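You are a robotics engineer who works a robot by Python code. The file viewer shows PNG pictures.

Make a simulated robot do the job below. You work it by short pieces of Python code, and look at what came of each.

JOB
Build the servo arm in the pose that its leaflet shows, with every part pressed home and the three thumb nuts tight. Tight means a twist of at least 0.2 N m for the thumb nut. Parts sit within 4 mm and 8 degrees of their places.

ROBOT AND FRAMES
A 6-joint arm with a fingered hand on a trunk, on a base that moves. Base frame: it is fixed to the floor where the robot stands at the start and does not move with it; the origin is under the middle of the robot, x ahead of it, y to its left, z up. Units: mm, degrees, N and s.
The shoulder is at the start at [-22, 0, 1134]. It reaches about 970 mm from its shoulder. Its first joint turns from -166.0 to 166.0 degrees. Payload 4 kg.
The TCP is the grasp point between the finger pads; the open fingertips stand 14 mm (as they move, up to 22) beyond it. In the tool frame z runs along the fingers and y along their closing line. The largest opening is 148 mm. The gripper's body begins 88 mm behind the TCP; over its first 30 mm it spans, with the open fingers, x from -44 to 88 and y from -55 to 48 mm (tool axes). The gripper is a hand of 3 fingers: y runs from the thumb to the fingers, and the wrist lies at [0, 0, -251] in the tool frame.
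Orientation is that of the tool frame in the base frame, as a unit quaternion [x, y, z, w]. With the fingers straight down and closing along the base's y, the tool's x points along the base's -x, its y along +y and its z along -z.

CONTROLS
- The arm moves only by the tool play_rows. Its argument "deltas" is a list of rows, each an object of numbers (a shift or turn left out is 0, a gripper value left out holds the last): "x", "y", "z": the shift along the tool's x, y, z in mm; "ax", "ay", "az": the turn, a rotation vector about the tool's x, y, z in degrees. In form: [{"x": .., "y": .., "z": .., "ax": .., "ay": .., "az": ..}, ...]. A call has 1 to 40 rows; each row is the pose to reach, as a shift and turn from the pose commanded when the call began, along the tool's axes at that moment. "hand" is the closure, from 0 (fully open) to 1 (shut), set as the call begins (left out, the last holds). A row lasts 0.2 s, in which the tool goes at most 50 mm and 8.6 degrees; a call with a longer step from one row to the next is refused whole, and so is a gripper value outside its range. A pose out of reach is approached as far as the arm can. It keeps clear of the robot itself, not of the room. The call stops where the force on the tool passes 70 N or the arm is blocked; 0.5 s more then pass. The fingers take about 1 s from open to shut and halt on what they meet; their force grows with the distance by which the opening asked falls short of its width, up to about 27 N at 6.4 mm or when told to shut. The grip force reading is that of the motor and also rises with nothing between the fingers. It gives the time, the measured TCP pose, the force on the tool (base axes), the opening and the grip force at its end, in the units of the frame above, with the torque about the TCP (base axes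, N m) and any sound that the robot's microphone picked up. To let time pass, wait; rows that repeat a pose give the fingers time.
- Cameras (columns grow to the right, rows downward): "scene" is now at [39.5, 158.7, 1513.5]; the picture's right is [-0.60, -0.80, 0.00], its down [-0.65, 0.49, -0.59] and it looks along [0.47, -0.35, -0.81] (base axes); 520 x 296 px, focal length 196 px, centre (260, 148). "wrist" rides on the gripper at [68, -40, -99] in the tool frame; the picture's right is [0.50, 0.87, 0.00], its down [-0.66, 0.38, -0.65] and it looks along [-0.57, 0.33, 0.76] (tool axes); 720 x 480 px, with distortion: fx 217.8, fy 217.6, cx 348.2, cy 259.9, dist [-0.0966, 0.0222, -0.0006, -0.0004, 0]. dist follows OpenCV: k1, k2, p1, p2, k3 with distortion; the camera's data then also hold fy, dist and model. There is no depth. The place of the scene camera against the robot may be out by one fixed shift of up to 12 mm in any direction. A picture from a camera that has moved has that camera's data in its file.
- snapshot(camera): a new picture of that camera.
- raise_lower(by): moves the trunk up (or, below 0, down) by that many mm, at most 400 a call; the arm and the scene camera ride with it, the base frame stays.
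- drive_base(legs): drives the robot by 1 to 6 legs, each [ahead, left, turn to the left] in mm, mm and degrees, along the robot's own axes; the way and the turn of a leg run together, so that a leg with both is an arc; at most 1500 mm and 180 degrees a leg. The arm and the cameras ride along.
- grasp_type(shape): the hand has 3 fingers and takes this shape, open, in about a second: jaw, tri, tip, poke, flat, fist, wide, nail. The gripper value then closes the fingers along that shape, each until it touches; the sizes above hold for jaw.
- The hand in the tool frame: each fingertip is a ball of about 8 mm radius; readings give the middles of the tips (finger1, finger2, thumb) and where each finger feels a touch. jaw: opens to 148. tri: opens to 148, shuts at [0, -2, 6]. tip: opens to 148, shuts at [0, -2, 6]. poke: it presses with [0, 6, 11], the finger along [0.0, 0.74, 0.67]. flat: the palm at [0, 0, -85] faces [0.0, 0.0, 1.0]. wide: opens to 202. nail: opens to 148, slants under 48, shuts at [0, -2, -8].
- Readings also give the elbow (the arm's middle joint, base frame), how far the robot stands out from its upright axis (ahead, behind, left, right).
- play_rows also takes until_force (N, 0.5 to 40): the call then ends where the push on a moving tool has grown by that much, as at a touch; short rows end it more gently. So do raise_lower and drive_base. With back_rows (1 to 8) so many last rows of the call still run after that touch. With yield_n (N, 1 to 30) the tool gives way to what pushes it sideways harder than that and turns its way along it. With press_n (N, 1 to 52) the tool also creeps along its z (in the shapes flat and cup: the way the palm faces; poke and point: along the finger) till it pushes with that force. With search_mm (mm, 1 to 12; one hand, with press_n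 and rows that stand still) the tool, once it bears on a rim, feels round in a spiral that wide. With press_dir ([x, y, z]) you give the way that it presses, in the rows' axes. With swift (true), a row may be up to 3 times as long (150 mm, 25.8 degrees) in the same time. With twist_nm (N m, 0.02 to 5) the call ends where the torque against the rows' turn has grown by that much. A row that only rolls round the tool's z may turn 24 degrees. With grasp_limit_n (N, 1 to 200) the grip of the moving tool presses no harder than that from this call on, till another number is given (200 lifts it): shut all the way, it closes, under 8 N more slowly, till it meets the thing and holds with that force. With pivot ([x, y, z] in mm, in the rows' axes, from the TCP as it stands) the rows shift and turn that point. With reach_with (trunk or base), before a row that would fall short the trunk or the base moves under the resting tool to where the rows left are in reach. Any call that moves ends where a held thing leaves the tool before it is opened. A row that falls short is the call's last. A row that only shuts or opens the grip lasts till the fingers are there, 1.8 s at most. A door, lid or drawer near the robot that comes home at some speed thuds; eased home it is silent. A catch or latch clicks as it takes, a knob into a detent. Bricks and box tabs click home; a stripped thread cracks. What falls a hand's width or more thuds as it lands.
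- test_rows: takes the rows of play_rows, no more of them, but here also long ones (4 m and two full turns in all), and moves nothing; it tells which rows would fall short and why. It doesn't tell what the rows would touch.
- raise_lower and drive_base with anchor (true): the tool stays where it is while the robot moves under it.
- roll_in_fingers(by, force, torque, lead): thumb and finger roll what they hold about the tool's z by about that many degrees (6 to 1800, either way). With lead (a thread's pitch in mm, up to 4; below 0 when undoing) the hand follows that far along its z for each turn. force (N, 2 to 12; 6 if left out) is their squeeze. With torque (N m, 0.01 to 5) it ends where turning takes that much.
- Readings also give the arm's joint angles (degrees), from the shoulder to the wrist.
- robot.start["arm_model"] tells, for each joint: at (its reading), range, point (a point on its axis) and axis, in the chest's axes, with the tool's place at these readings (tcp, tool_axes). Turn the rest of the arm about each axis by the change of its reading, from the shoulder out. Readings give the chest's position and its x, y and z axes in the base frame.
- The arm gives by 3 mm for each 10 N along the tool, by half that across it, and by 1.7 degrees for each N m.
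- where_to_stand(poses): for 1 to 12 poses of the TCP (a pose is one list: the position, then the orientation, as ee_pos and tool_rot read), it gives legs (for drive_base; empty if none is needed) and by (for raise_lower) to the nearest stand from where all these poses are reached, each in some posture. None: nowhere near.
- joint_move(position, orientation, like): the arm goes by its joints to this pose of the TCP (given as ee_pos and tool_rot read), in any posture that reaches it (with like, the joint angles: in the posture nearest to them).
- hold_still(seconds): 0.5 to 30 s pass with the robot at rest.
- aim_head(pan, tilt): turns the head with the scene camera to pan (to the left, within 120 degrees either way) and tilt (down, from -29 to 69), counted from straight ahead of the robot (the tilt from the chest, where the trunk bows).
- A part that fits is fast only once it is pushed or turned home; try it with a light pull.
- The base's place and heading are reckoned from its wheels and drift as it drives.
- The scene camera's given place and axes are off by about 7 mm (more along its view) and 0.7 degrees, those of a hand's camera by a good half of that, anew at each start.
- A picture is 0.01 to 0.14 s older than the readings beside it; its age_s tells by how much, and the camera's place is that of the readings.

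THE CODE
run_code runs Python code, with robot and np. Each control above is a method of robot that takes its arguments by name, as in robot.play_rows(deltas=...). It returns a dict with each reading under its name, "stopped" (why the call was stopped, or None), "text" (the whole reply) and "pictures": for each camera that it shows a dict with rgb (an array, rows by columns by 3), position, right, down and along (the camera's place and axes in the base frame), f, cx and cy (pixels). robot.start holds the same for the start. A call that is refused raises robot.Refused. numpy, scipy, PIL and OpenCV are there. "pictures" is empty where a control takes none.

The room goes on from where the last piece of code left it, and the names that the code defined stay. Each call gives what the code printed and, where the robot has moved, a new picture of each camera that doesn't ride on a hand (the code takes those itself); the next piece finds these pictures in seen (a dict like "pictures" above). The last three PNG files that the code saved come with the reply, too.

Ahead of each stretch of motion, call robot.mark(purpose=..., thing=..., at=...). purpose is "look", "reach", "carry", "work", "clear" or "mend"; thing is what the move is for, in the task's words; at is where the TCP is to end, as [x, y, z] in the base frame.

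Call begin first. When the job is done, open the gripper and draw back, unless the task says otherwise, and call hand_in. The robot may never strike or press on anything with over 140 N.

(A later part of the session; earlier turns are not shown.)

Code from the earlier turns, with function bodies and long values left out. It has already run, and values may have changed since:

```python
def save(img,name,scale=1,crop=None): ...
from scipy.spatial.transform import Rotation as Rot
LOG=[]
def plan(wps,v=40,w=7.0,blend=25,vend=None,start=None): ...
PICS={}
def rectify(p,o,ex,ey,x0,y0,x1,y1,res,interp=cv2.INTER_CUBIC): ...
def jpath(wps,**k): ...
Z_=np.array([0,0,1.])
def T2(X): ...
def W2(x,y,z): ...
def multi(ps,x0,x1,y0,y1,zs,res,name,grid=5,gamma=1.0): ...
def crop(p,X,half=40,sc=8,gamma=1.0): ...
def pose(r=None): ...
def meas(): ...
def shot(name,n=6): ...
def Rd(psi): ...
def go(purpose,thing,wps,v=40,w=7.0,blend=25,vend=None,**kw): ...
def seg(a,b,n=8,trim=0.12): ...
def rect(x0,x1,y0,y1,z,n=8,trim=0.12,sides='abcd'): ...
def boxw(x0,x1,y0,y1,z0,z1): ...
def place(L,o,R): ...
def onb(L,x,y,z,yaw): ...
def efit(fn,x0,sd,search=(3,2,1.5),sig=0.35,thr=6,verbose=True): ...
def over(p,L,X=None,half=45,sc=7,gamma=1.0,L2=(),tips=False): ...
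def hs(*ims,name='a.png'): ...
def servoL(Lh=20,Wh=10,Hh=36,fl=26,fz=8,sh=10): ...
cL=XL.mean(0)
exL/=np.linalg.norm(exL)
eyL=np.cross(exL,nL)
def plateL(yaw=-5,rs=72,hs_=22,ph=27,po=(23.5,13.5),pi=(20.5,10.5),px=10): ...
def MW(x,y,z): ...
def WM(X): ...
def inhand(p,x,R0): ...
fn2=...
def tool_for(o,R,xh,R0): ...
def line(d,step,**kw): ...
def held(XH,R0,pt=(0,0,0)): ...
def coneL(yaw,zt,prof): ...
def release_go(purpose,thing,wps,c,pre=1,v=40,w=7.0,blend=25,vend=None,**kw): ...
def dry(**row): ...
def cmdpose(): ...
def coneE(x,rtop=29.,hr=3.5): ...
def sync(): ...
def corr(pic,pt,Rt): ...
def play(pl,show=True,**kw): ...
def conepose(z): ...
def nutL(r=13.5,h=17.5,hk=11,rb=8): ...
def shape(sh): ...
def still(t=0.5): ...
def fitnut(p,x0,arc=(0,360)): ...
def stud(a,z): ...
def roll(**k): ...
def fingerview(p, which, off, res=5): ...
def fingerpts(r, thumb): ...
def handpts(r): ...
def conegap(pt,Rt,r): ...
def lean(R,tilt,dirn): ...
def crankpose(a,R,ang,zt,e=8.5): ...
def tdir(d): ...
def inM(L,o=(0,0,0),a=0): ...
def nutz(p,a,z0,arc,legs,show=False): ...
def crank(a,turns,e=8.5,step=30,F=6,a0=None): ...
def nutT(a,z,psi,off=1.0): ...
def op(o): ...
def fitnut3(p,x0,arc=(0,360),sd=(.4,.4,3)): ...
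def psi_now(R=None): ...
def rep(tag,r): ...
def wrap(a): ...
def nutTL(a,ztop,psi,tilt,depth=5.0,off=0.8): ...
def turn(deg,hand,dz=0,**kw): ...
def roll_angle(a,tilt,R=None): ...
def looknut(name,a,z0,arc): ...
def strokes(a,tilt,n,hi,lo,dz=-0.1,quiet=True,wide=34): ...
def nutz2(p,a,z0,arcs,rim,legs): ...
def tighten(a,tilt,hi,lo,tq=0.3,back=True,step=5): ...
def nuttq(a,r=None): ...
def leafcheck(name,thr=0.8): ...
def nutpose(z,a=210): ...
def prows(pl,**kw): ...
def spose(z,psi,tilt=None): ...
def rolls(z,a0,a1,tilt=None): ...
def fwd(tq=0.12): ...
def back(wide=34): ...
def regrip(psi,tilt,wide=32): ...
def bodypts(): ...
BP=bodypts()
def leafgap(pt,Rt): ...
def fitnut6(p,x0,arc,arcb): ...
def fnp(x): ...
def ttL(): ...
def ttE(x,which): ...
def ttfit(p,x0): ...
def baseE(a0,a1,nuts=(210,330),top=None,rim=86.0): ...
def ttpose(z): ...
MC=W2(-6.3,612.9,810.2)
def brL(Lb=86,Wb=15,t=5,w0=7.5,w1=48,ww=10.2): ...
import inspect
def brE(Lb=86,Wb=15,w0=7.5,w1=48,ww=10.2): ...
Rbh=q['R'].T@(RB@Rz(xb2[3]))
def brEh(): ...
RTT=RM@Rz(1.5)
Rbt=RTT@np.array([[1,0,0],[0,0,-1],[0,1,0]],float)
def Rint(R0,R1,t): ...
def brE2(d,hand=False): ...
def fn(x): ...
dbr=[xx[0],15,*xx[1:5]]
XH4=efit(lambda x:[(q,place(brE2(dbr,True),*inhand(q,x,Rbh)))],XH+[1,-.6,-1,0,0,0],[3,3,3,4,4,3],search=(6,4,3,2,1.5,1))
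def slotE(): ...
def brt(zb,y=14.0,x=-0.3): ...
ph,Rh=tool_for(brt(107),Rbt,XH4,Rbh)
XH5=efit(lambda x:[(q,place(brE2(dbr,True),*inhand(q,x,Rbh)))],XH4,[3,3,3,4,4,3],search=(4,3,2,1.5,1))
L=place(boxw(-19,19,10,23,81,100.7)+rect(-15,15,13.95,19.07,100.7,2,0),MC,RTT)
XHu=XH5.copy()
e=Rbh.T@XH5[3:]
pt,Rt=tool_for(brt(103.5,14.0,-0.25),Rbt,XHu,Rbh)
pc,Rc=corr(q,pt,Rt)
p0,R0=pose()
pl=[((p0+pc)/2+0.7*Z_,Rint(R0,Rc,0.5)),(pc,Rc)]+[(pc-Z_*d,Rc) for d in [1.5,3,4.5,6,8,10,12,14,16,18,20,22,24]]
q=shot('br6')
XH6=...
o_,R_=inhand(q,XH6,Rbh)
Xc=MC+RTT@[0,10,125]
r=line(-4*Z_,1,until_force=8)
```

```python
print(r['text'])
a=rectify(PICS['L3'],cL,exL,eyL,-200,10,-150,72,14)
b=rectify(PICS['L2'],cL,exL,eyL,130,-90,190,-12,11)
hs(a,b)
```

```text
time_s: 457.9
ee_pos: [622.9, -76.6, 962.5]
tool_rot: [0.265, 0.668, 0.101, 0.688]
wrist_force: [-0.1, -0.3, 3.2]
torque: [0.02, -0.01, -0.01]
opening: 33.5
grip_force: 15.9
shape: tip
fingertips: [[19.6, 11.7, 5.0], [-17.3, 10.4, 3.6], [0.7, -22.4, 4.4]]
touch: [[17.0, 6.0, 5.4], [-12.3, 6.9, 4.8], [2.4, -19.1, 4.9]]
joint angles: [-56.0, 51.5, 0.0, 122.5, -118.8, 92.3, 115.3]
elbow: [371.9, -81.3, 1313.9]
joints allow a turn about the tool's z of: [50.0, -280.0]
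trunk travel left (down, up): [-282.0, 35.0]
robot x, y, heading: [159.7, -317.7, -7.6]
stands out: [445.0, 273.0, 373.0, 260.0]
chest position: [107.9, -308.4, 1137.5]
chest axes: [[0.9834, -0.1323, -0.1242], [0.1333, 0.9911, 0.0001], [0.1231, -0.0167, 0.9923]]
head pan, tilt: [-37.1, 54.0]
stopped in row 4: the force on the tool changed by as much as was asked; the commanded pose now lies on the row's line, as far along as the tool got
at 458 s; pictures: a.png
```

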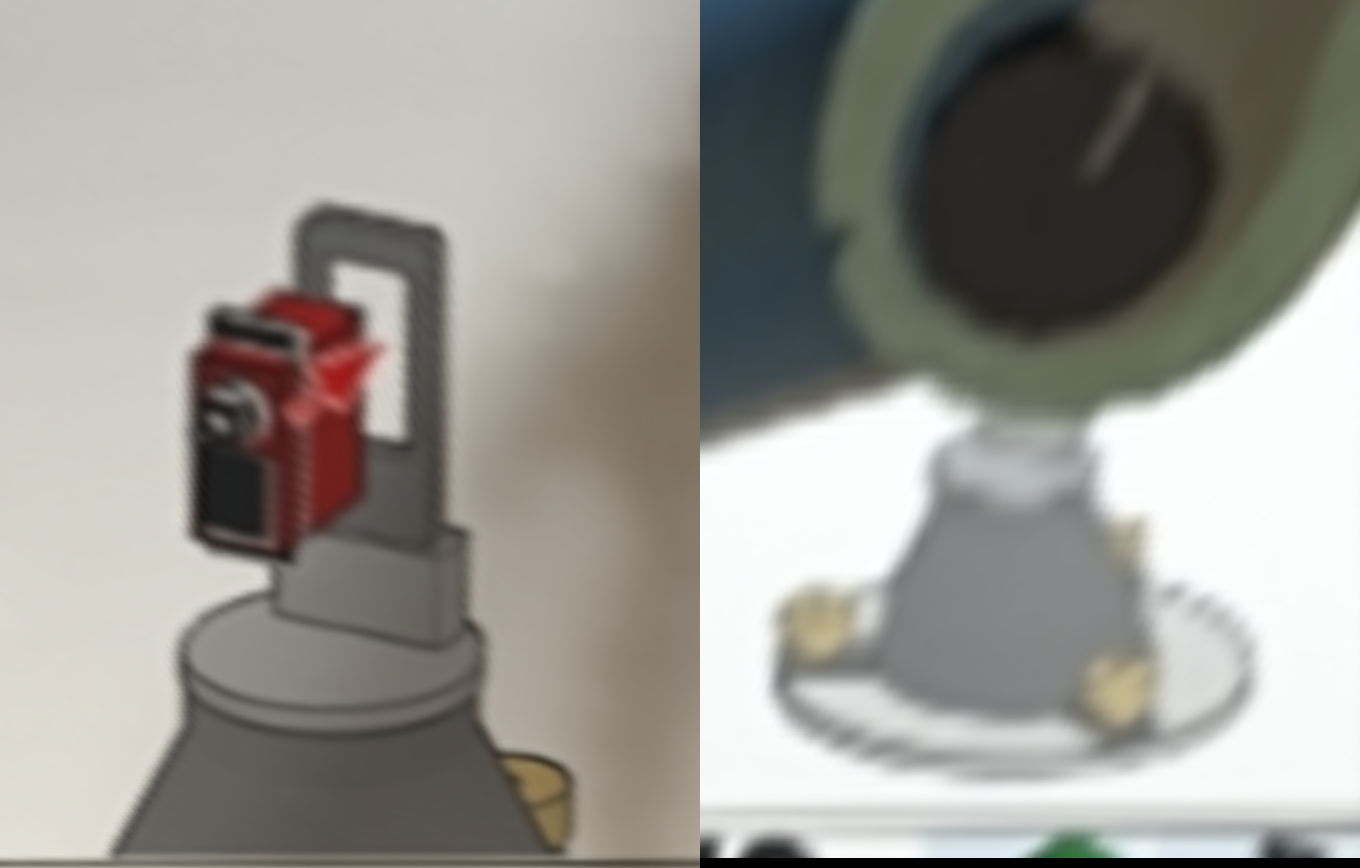

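```python
robot.mark(purpose='work',thing='shoulder bracket',at=[float(x) for x in pose()[0]-1*Z_])
r=play([pose()]*6,press_n=18,press_dir=tdir([0,0,-1]),grasp_limit_n=25,hand=1.0)
q=shot('br7')
XH7=efit(lambda x:[(q,place(brE2(dbr,True)[2:6]+brE2(dbr,True)[7:]+[seg((s*15,-62,0),(s*15,-44,0),6,0) for s in(-1,1)],*inhand(q,x,Rbh)))],XH6,[3,3,3,4,4,3],search=(5,4,3,2,1.5,1))
o_,R_=inhand(q,XH7,Rbh)
print('tongue',RTT.T@(o_+R_@[0,-dbr[0],-2.5]-MC),Rot.from_matrix(RTT.T@R_@Rbt.T@RTT).as_rotvec(degrees=True))
hs(over(q,L+place(brE2(dbr,True),o_,R_),Xc,half=110,sc=4,gamma=0.7),crop(q,Xc,110,4,0.7)[0])
```

```text
t 459.6 bench [ -4.84 626.87 961.34] off [ 0.25 -0.49  6.07] [ 0.72 -0.43 -0.18] F [ 3.03  0.7  16.5 ] T [ 0.1  -0.23  0.04] open 32.1 gf 24.8
    mean force: [-0.11, -1.81, 14.57]
    fingertips: [[17.0, 14.6, 4.1], [-17.1, 10.5, 5.2], [0.3, -20.7, 4.1]]
    touch: [[15.0, 10.2, 4.1], [-13.1, 8.0, 4.8], [2.5, -17.1, 3.4]]
    joint angles: [-55.9, 52.1, 0.0, 122.1, -118.7, 92.7, 114.8]
fit [-13.75   8.94   0.36  -0.02  -2.02   0.78] +- [0.12 0.11 0.18 0.54 0.3  0.11] n 57 / 62 rms px 0.19
tongue [-0.43 17.96 82.11] [ 0.12  0.06 -1.82]
at 460 s; pictures: scene, a.png
```

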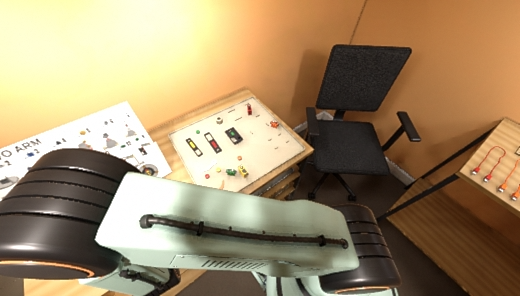

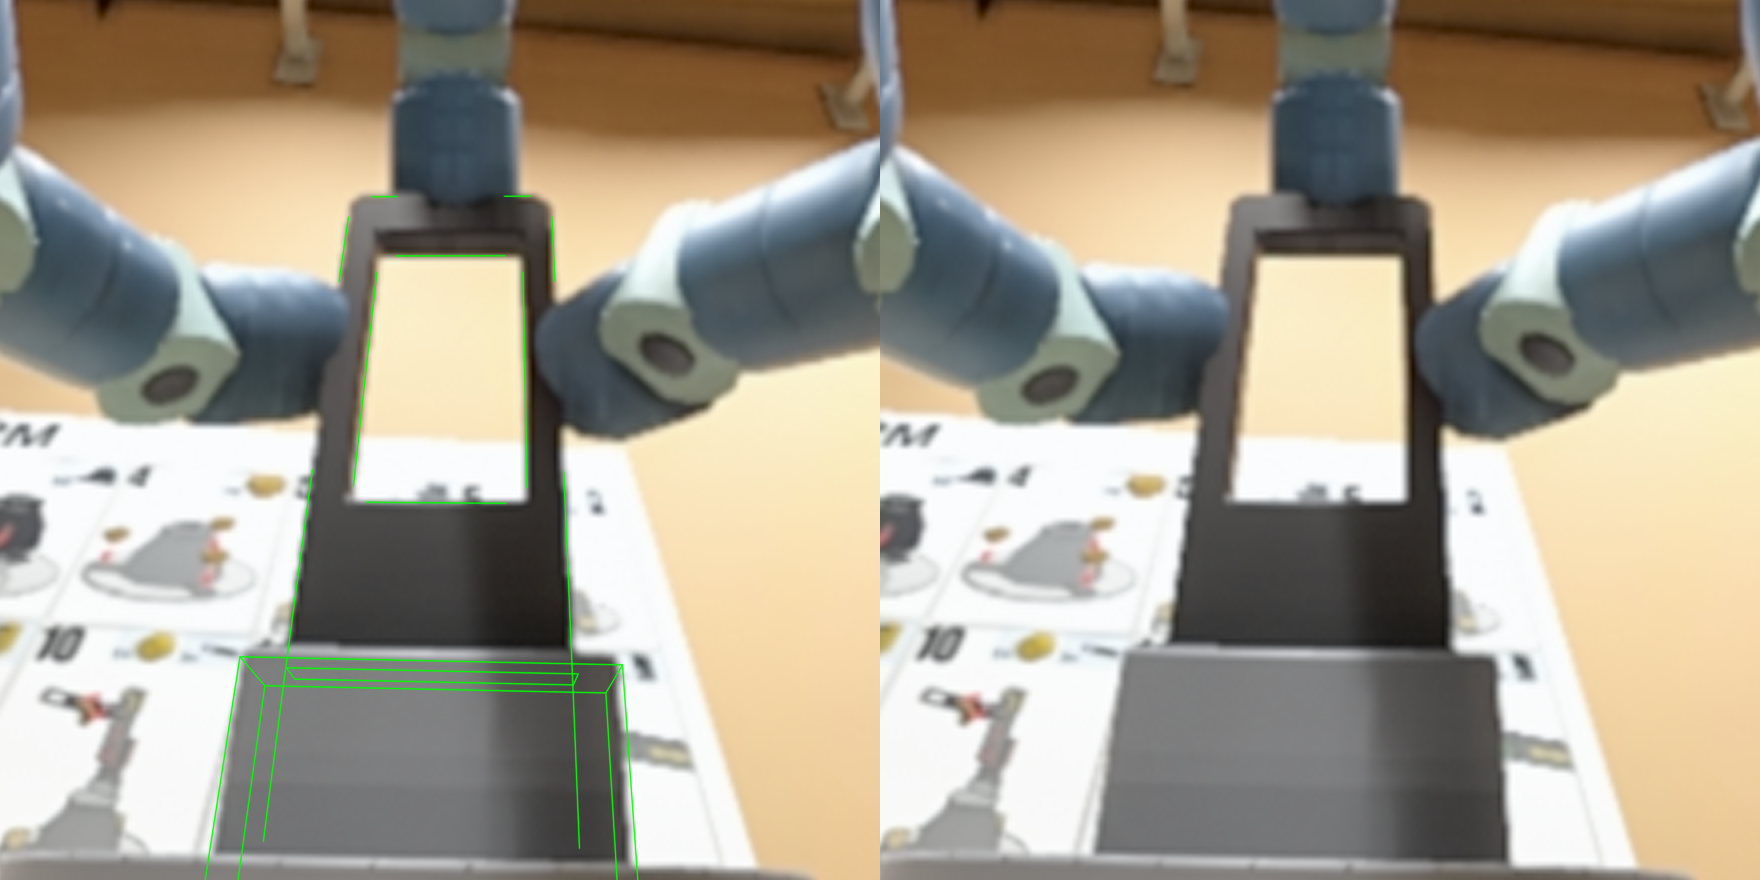

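```python
robot.mark(purpose='work',thing='shoulder bracket',at=[float(x) for x in pose()[0]+8*Z_])
r=line(9*Z_,1.5)
q=shot('br8')
XH8=efit(lambda x:[(q,place(brE2(dbr,True)[2:6]+brE2(dbr,True)[7:]+[seg((s*15,-62,0),(s*15,-44,0),6,0) for s in(-1,1)],*inhand(q,x,Rbh)))],XH7,[3,3,3,4,4,3],search=(5,4,3,2,1.5,1))
o_,R_=inhand(q,XH8,Rbh)
print('tongue',RTT.T@(o_+R_@[0,-dbr[0],-2.5]-MC),Rot.from_matrix(RTT.T@R_@Rbt.T@RTT).as_rotvec(degrees=True))
hs(over(q,L+place(brE2(dbr,True),o_,R_),Xc,half=110,sc=4,gamma=0.7),crop(q,Xc,110,4,0.7)[0])
```

```text
t 461.1 bench [ -5.64 626.91 964.67] off [-0.54 -0.45  0.4 ] [ 0.12 -0.26 -0.18] F [ 1.54 -1.01  0.1 ] T [-0.02 -0.06 -0.04] open 32.2 gf 24.9
    fingertips: [[18.0, 13.3, 5.2], [-14.9, 8.7, 2.6], [0.0, -22.4, 4.8]]
    touch: [[14.9, 9.4, 4.1], [-11.4, 6.4, 3.1], [2.0, -18.5, 4.9]]
    joint angles: [-56.1, 51.0, 0.0, 122.7, -118.5, 91.9, 114.5]
fit [-11.22   6.88  -0.83  -1.89  -3.13   0.3 ] +- [0.11 0.1  0.17 0.53 0.34 0.11] n 60 / 62 rms px 0.22
tongue [-0.52 18.46 82.28] [ 1.35 -0.29 -0.72]
at 461 s; pictures: scene, a.png
```

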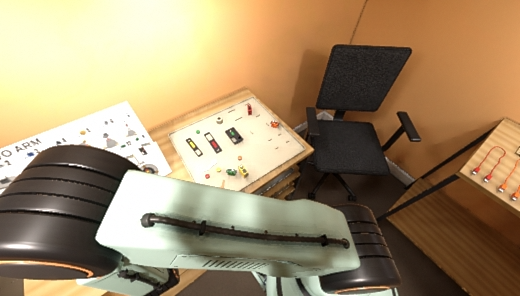

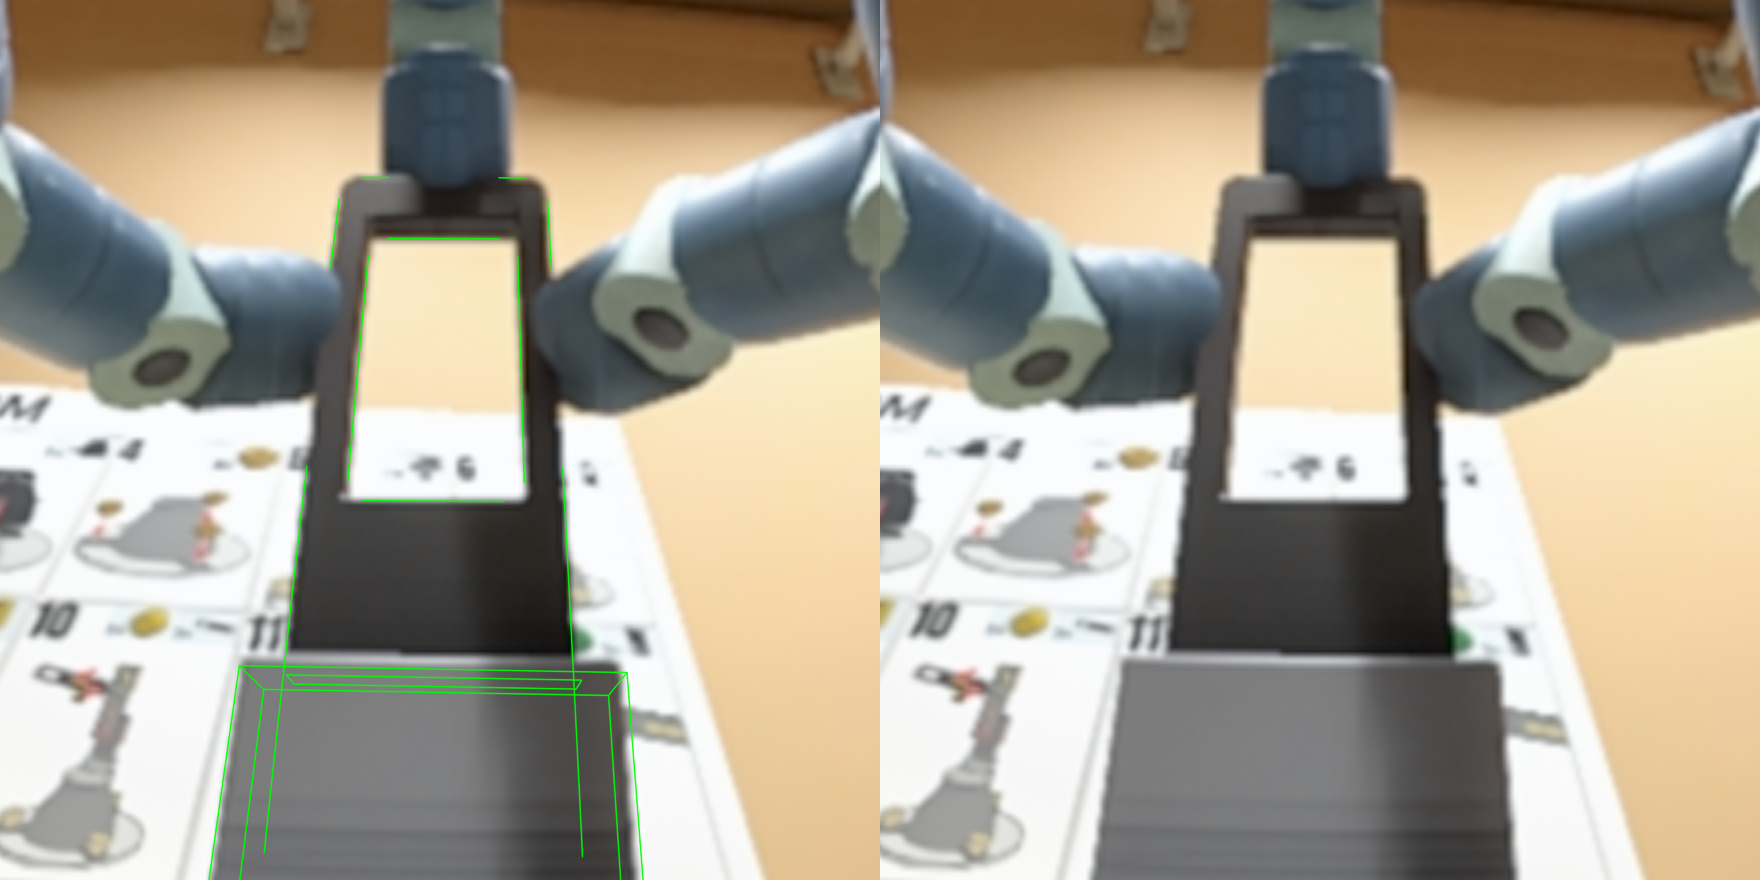

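```python
for i,l in enumerate(LOG):
    if 'heard' in l.get('text',''): print(i,l['time_s'],l.get('wrist_force'),[x for x in l['text'].split('\n') if 'heard' in x or 'stopped' in x])
r=line(3*Z_,1,grasp_limit_n=18)
q=shot('br9')
XH9=efit(lambda x:[(q,place(brE2(dbr,True)[2:6]+brE2(dbr,True)[7:]+[seg((s*15,-62,0),(s*15,-44,0),6,0) for s in(-1,1)],*inhand(q,x,Rbh)))],XH8,[3,3,3,4,4,3],search=(5,4,3,2,1.5,1))
o_,R_=inhand(q,XH9,Rbh)
print('tongue',RTT.T@(o_+R_@[0,-dbr[0],-2.5]-MC),Rot.from_matrix(RTT.T@R_@Rbt.T@RTT).as_rotvec(degrees=True))
hs(over(q,L+place(brE2(dbr,True),o_,R_),Xc,half=110,sc=4,gamma=0.7),crop(q,Xc,110,4,0.7)[0])
```

```text
15 35.0 [-0.5, 1.0, 1.2] ['heard: snap', "stopped in row 11: the force on the tool changed by as much as was asked; the commanded pose now lies on the row's line, as far along as the tool got"]
217 437.6 [-2.5, 0.9, 5.0] ['heard: snap', "stopped in row 17: the force on the tool changed by as much as was asked; the commanded pose now lies on the row's line, as far along as the tool got"]
t 462.0 bench [ -4.97 626.81 967.02] off [ 0.12 -0.56 -0.25] [ 0.1  -0.17 -0.09] F [-1.02  0.07  0.4 ] T [-0.03  0.08  0.03] open 32.6 gf 18.0
    fingertips: [[19.0, 12.2, 5.0], [-13.8, 7.7, 2.9], [0.0, -22.4, 4.8]]
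    touch: [[15.8, 7.9, 5.8], [-10.7, 6.7, 2.5], [2.2, -19.0, 5.2]]
    joint angles: [-56.2, 50.5, 0.0, 123.0, -118.5, 91.8, 114.4]
fit [-10.11   5.88  -0.7   -1.9   -3.64   0.09] +- [0.11 0.1  0.17 0.54 0.36 0.11] n 61 / 62 rms px 0.21
tongue [ 0.97 19.27 83.52] [ 1.8  -0.41 -0.87]
at 462 s; pictures: scene, a.png
```

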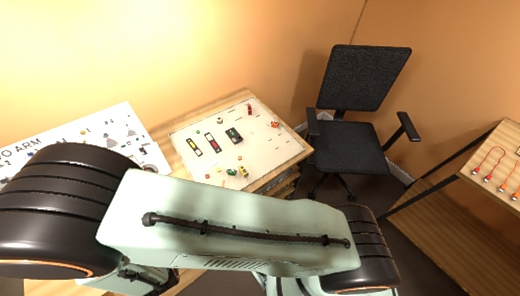

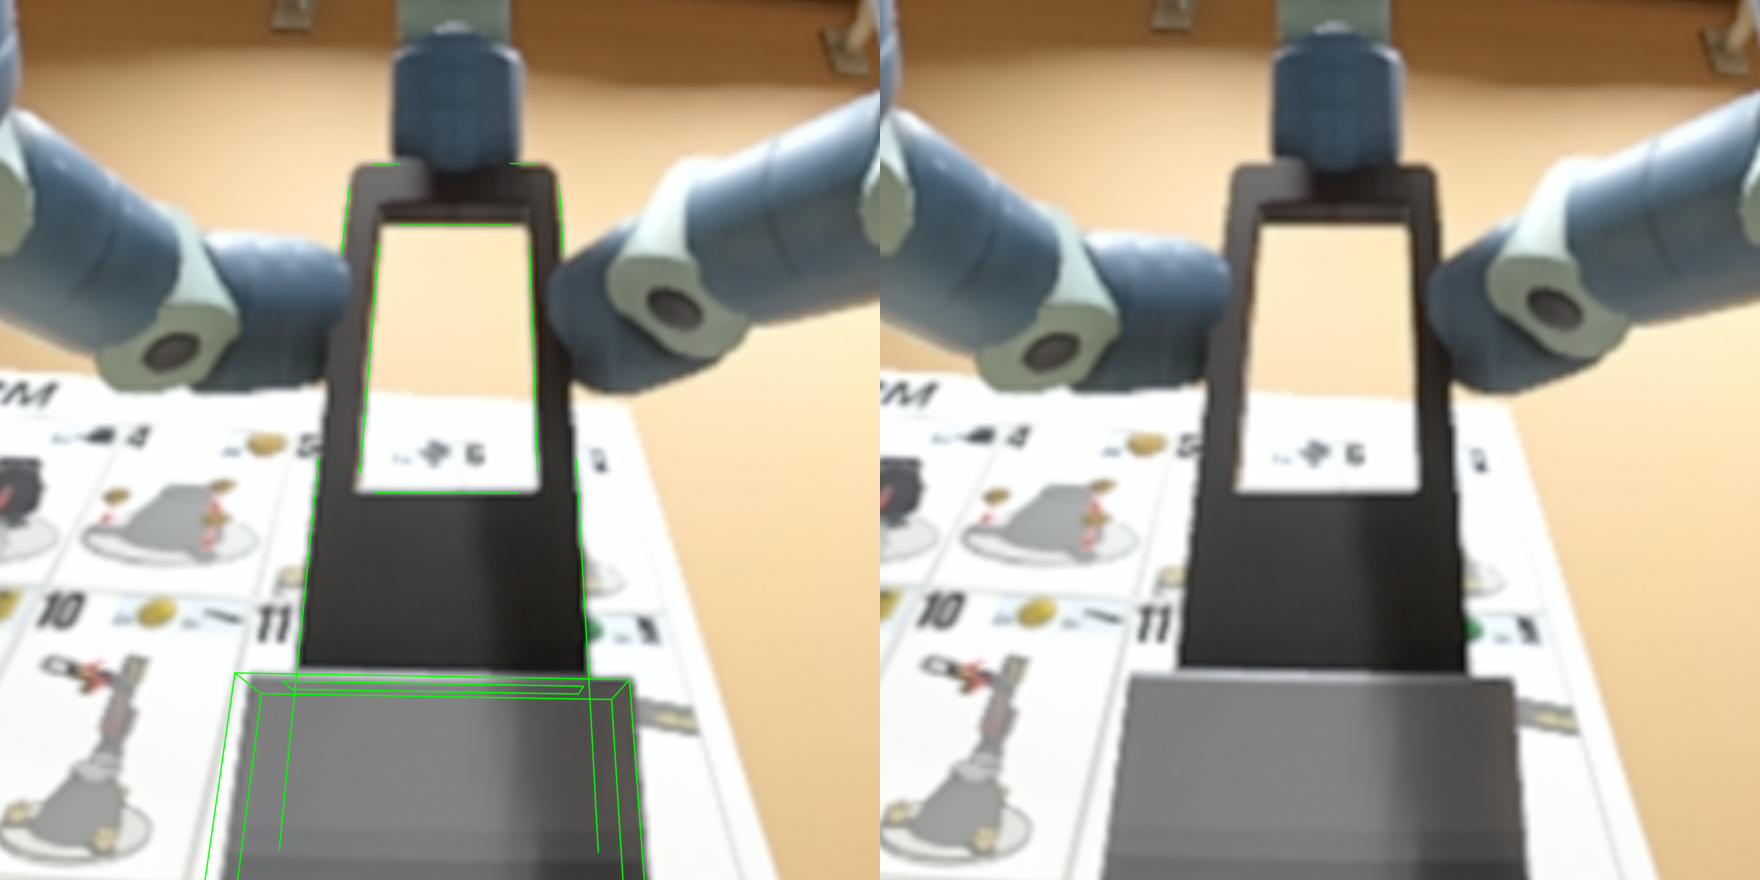

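```python
robot.mark(purpose='work',thing='shoulder bracket',at=[float(x) for x in pose()[0]-6*Z_])
p0,R0=pose()
r=play([(p0+W2(0,0.8,0),R0)]*10,press_n=30,press_dir=tdir([0,0,-1]),grasp_limit_n=200,hand=1.0)
q=shot('br10')
XH10=efit(lambda x:[(q,place(brE2(dbr,True)[2:6]+brE2(dbr,True)[7:]+[seg((s*15,-62,0),(s*15,-44,0),6,0) for s in(-1,1)],*inhand(q,x,Rbh)))],XH7,[3,3,3,4,4,3],search=(6,5,4,3,2,1.5,1))
o_,R_=inhand(q,XH10,Rbh)
print('tongue',RTT.T@(o_+R_@[0,-dbr[0],-2.5]-MC),Rot.from_matrix(RTT.T@R_@Rbt.T@RTT).as_rotvec(degrees=True))
hs(over(q,L+place(brE2(dbr,True),o_,R_),Xc,half=110,sc=4,gamma=0.7),crop(q,Xc,110,4,0.7)[0])
```

```text
t 464.4 bench [ -3.5  627.   960.79] off [ 1.67 -1.23  9.84] [ 1.1  -0.54 -0.33] F [ 6.41  0.34 30.9 ] T [ 0.13 -0.41 -0.01] open 31.7 gf 27.3
    mean force: [-0.82, -4.09, 25.49]
    fingertips: [[14.5, 15.9, 3.8], [-16.8, 10.8, 4.3], [0.7, -19.6, 4.2]]
    touch: [[13.7, 12.1, 3.4], [-12.9, 8.5, 4.2], [1.9, -16.3, 4.7]]
    joint angles: [-55.8, 52.5, 0.0, 121.8, -118.8, 93.1, 114.8]
fit [-13.42   9.7   -0.23  -1.35  -1.54   0.98] +- [0.12 0.1  0.17 0.5  0.3  0.11] n 60 / 62 rms px 0.18
tongue [-0.59 18.3  81.72] [ 0.72  0.19 -0.55]
at 464 s; pictures: scene, a.png
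```

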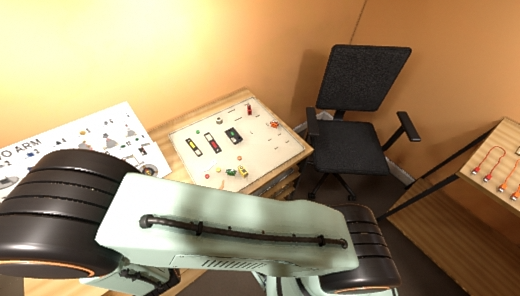

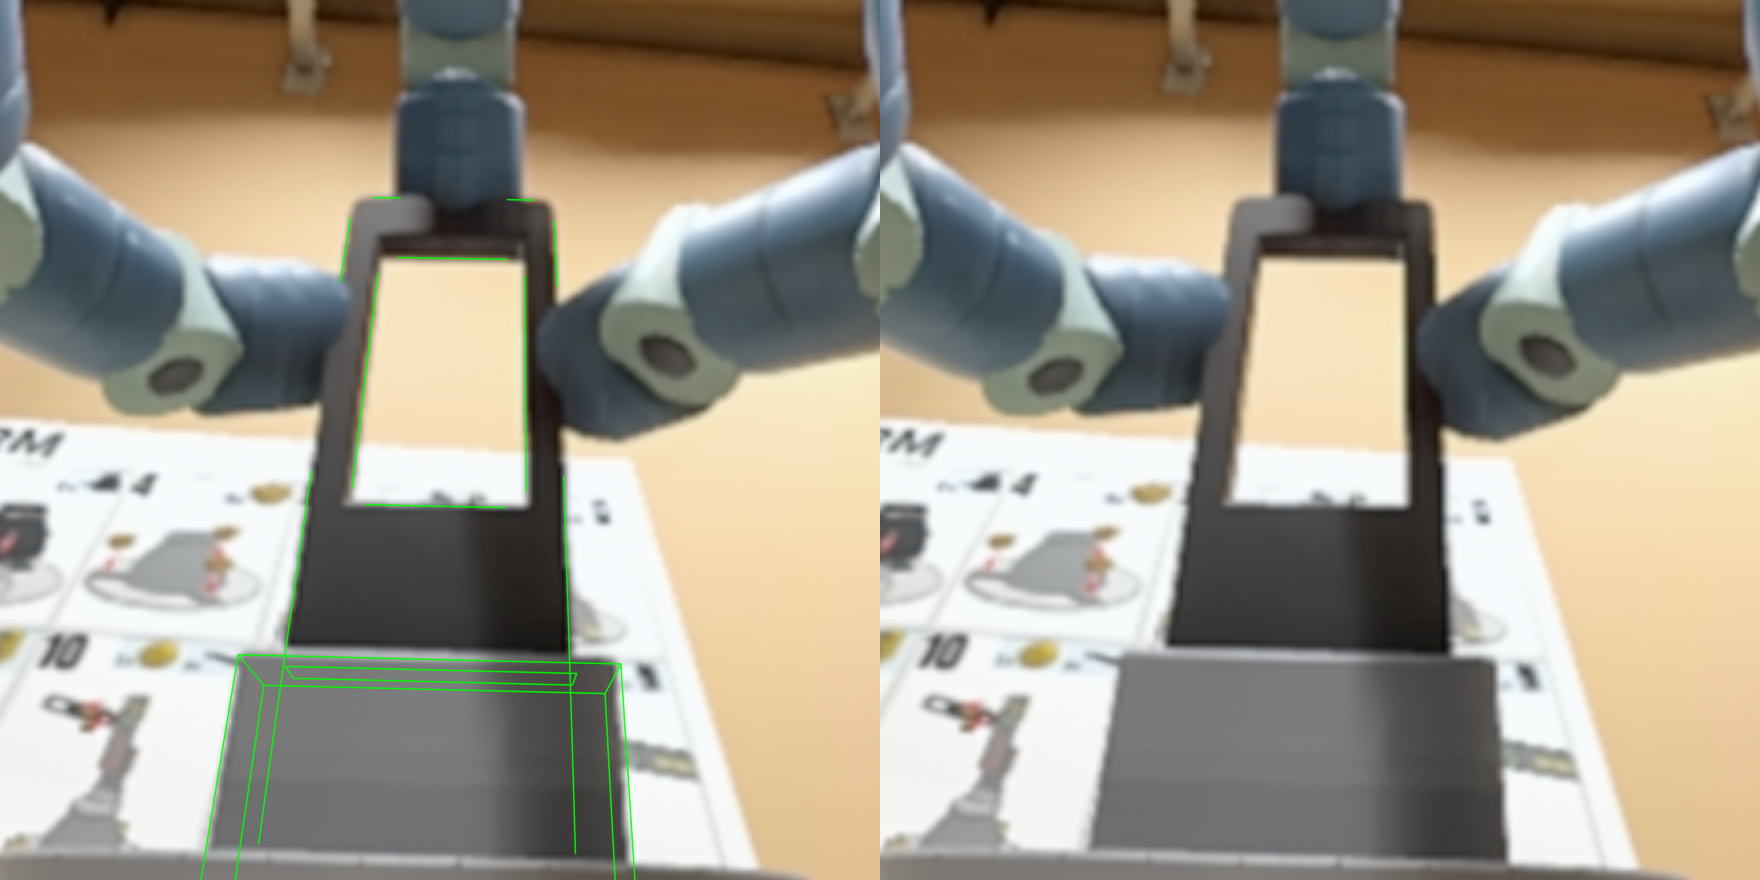

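```python
import types
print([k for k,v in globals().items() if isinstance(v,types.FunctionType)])
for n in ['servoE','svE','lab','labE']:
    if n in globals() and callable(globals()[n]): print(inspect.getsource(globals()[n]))
print([k for k in PICS])
p=PICS['br0']
hs(over(p,onb(servoL(),534,829,841.5,-30),half=65,sc=6,gamma=0.7),crop(p,np.vstack(onb(servoL(),534,829,841.5,-30)).mean(0),65,6,0.7)[0])
for k in ['R_st','XHs','xs0','xsv','R0s']:
    if k in globals(): print(k,globals()[k])
```

```text
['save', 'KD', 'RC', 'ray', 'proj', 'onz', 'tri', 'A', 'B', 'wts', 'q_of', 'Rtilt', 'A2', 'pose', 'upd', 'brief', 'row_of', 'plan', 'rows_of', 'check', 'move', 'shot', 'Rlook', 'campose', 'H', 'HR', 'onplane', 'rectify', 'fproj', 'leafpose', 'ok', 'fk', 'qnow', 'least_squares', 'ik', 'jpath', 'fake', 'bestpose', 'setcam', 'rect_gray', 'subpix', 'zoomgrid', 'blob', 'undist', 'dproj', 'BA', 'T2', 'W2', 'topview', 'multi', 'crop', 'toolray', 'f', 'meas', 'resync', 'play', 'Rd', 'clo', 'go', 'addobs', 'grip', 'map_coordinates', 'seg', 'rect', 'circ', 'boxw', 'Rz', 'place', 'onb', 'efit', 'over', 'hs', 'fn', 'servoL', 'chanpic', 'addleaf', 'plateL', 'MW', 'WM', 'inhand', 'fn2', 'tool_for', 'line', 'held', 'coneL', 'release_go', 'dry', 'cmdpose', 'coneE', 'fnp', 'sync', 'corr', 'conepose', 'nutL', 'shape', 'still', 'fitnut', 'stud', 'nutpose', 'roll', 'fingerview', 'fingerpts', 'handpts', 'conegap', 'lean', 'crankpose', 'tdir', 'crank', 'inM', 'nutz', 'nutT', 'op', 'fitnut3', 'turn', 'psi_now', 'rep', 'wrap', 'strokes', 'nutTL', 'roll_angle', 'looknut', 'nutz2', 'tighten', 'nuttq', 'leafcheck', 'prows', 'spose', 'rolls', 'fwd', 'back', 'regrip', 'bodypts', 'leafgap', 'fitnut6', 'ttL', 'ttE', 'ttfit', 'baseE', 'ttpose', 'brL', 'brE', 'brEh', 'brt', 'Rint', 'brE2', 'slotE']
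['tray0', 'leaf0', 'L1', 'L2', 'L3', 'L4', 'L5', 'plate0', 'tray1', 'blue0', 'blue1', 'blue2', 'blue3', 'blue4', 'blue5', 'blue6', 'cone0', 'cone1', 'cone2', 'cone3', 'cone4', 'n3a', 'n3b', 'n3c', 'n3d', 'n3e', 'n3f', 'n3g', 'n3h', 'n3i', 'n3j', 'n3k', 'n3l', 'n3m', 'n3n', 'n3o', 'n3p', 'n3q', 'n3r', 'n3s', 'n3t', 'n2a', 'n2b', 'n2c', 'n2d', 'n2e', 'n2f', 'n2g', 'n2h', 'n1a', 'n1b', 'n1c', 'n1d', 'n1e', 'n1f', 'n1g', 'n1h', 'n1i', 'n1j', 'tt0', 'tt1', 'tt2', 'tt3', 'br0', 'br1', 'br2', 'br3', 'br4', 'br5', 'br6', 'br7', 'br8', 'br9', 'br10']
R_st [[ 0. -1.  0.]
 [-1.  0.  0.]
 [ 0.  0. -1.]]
at 464 s; pictures: a.png
```

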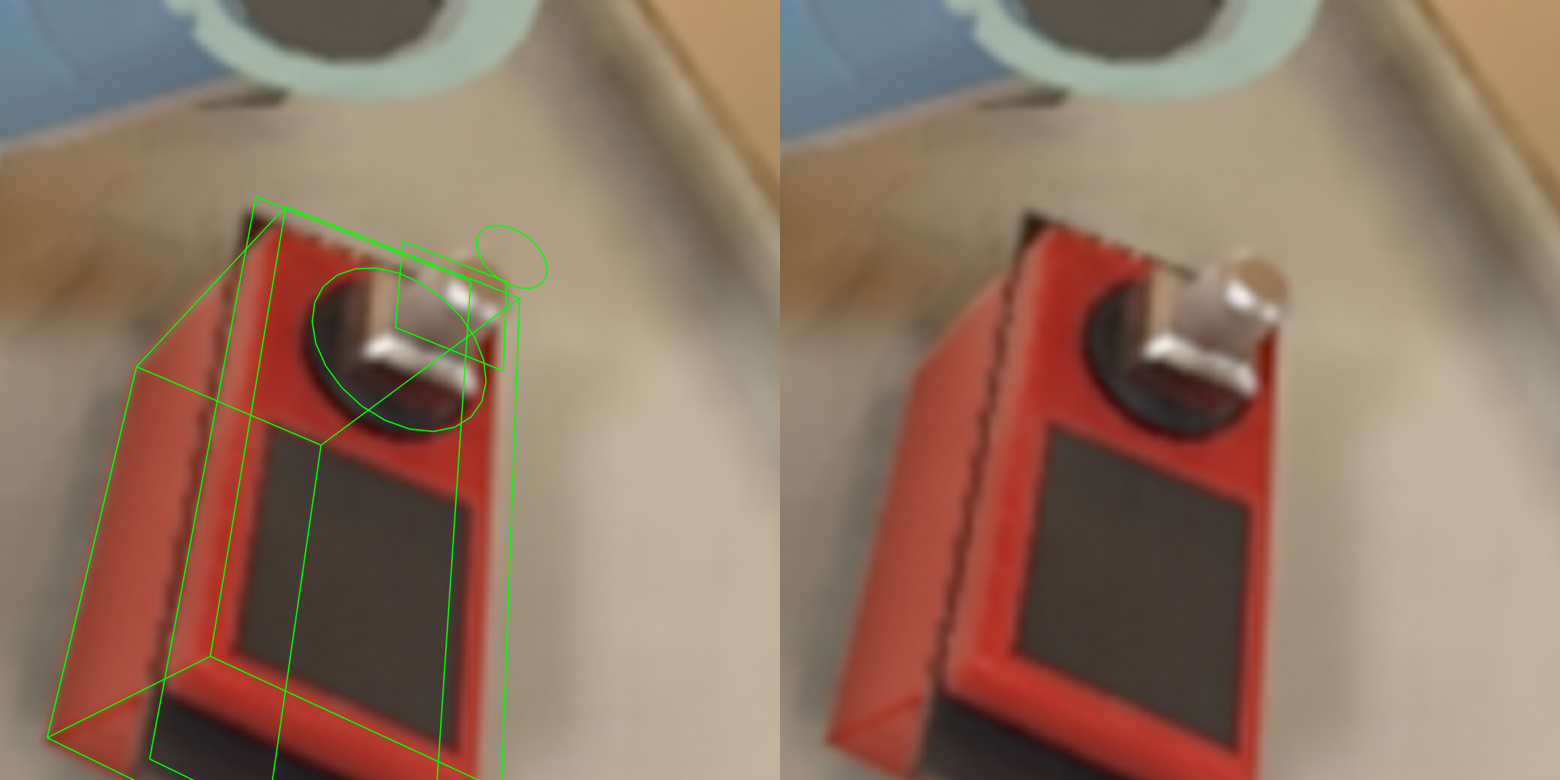

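```python
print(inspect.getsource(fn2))
ps=[PICS[k] for k in('br0','br2','br3')]
multi(ps,505,565,795,862,[839,841],8,'a.png',grid=5,gamma=0.8)
```

```text
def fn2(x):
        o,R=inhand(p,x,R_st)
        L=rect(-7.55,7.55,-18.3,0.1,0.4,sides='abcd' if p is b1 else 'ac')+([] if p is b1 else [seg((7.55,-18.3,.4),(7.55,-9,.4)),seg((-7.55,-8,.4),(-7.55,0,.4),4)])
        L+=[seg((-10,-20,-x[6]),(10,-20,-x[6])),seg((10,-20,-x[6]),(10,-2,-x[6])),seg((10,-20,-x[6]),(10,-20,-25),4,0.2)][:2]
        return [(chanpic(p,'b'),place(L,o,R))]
at 464 s; pictures: a.png
```

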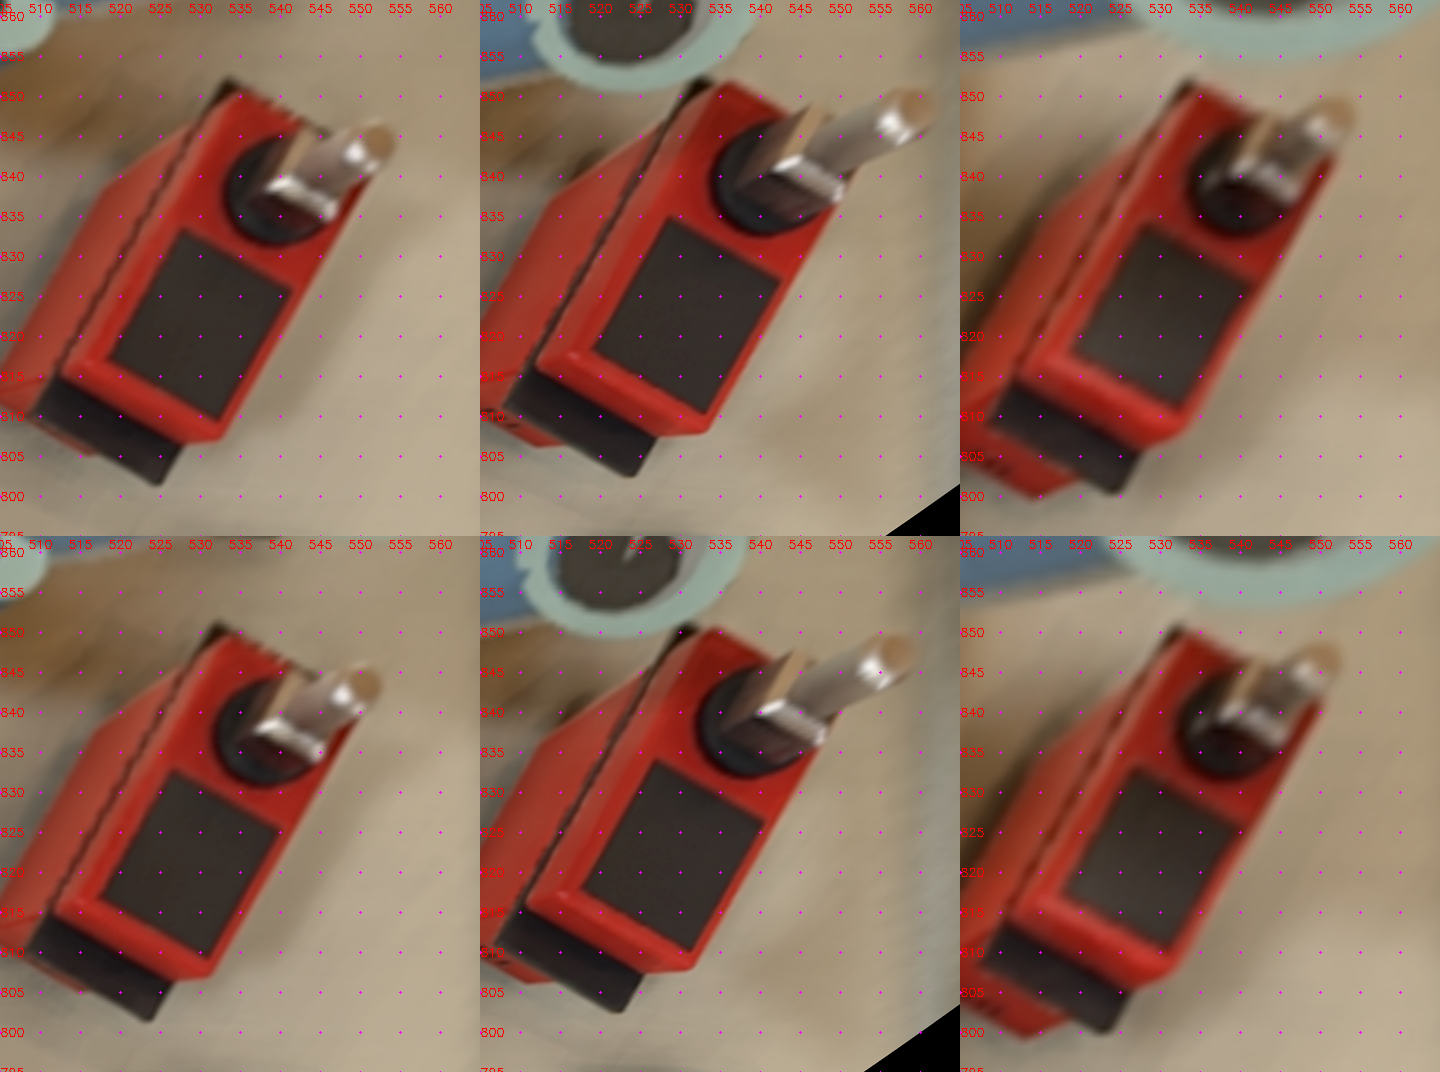

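```python
p0,R0=pose(); pm,Rm=meas()
Rs_=Rd(-30.2)
def graspA(x,y,ztop,psi,zt=1.5,off=5.8): return W2(x+off*np.cos(np.radians(psi+180)),y+off*np.sin(np.radians(psi+180)),ztop+zt)
pg=graspA(533.3,829.3,841,-30.2)
robot.mark(purpose='clear',thing='shoulder bracket',at=[float(x) for x in MW(5,-22,160)])
r=play([(p0+W2(0,0.5,5),R0),(p0+W2(0,0.5,8.5),R0),(p0+W2(0,-3,10),R0),(p0+W2(0,-14,11),R0),(p0+W2(3,-32,15),R0)],hand=op(48),grasp_limit_n=18)
q=shot('br11')
save(q['rgb'][::-1,::-1].copy(),'b.png',2)
xbr=efit(lambda x:[(q,place(brE2(dbr,True)[2:6]+brE2(dbr,True)[7:]+[seg((s*15,-62,0),(s*15,-20,0),10,0) for s in(-1,1)],brt(81.5)+RTT@x[:3],Rot.from_rotvec(RTT@x[3:],degrees=True).as_matrix()@Rbt))],np.zeros(6),[3,3,3,1,1,1],search=(5,4,3,2,1.5,1))
```

```text
t 465.8 bench [ -1.45 596.41 966.69] off [0.71 0.17 0.74] [ 0.16 -0.1  -0.13] F [-0.2   0.78 -0.6 ] T [-0.02 -0.    0.02] open 47.1 gf 0.0
    fingertips: [[26.5, 16.0, 6.1], [-26.7, 15.3, 5.7], [0.1, -31.5, 6.3]]
    joint angles: [-59.6, 50.7, 0.0, 126.1, -115.0, 93.6, 117.3]
fit [ 0.63  0.74  0.34  3.42  0.2  -0.65] +- [0.1  0.26 0.13 0.39 0.14 0.64] n 62 / 70 rms px 0.22
at 466 s; pictures: scene, b.png
```

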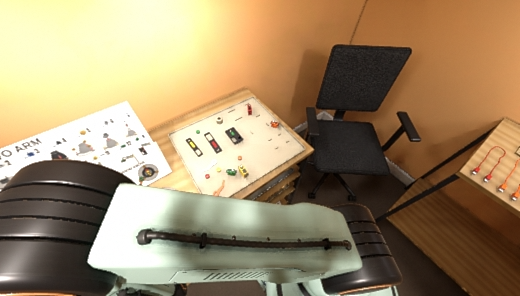

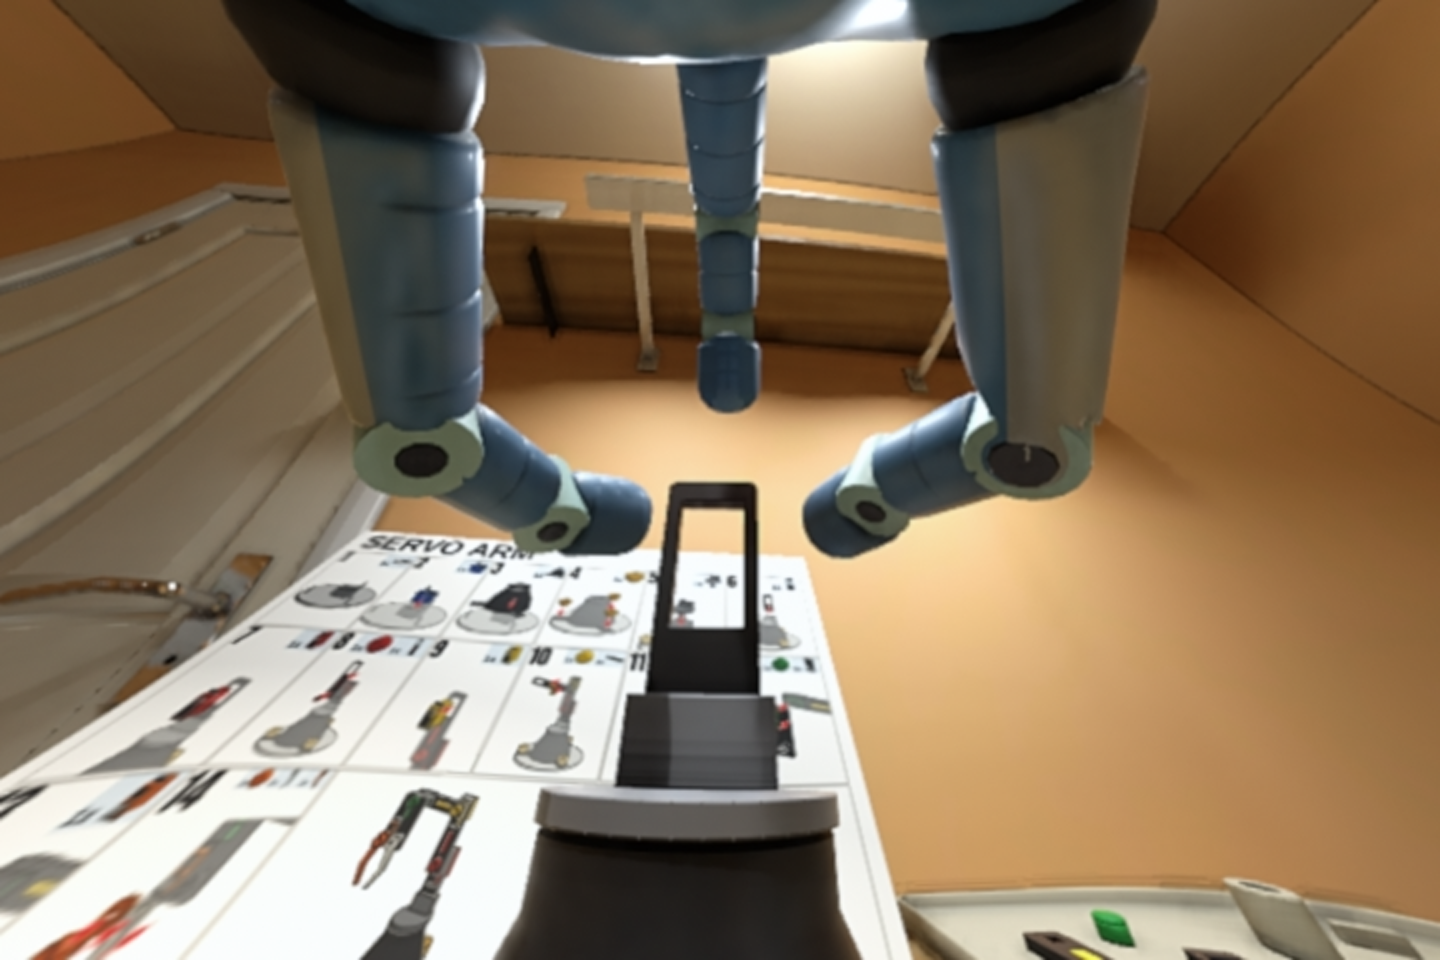

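```python
p0,R0=pose()
wps=[(MW(45,-15,190),Rint(R0,Rs_,0.4)),(W2(130,655,1000),Rint(R0,Rs_,0.85)),(W2(340,750,960),Rs_),(pg+W2(0,0,60),Rs_),(pg+W2(0,0,32),Rs_)]
J=jpath(wps,blend=40); print(np.abs(J[:,4]).min(),np.abs(np.diff(J[:,:6],axis=0)).max(0).round())
# clearance of the hand from the standing bracket
Bp=np.array([MC+RTT@[x,16.5,z] for x in(-15,0,15) for z in np.arange(100,168,6)])
print(min(np.linalg.norm((a+np.vstack([BP,handpts(32)])@b.T)[:,None]-Bp,axis=2).min() for a,b in plan(wps,blend=40)[:10]))
go('reach','red servo',wps,blend=40,hand=op(43))
q=shot('red0')
hs(over(q,onb(servoL(),533.3,829.3,841,-30.2),half=80,sc=5,gamma=0.7,tips=True),crop(q,W2(533.3,829.3,835),80,5,0.7)[0])
```

```text
24.114979220186182 [ 6.  7.  9. 26.  9. 29.]
21.921570247159465
t 471.2 bench [527.65 831.86 874.24] off [-0.63 -0.36 -0.26] [0.03 0.13 0.14] F [0.87 0.32 0.  ] T [ 0.03 -0.01  0.02] open 42.6 gf 0.1
    fingertips: [[25.8, 14.8, 6.8], [-25.2, 15.4, 5.5], [1.0, -29.0, 6.1]]
    joint angles: [19.7, 62.7, 0.0, 44.3, 2.8, 66.2, -80.8]
at 471 s; pictures: scene, a.png
```

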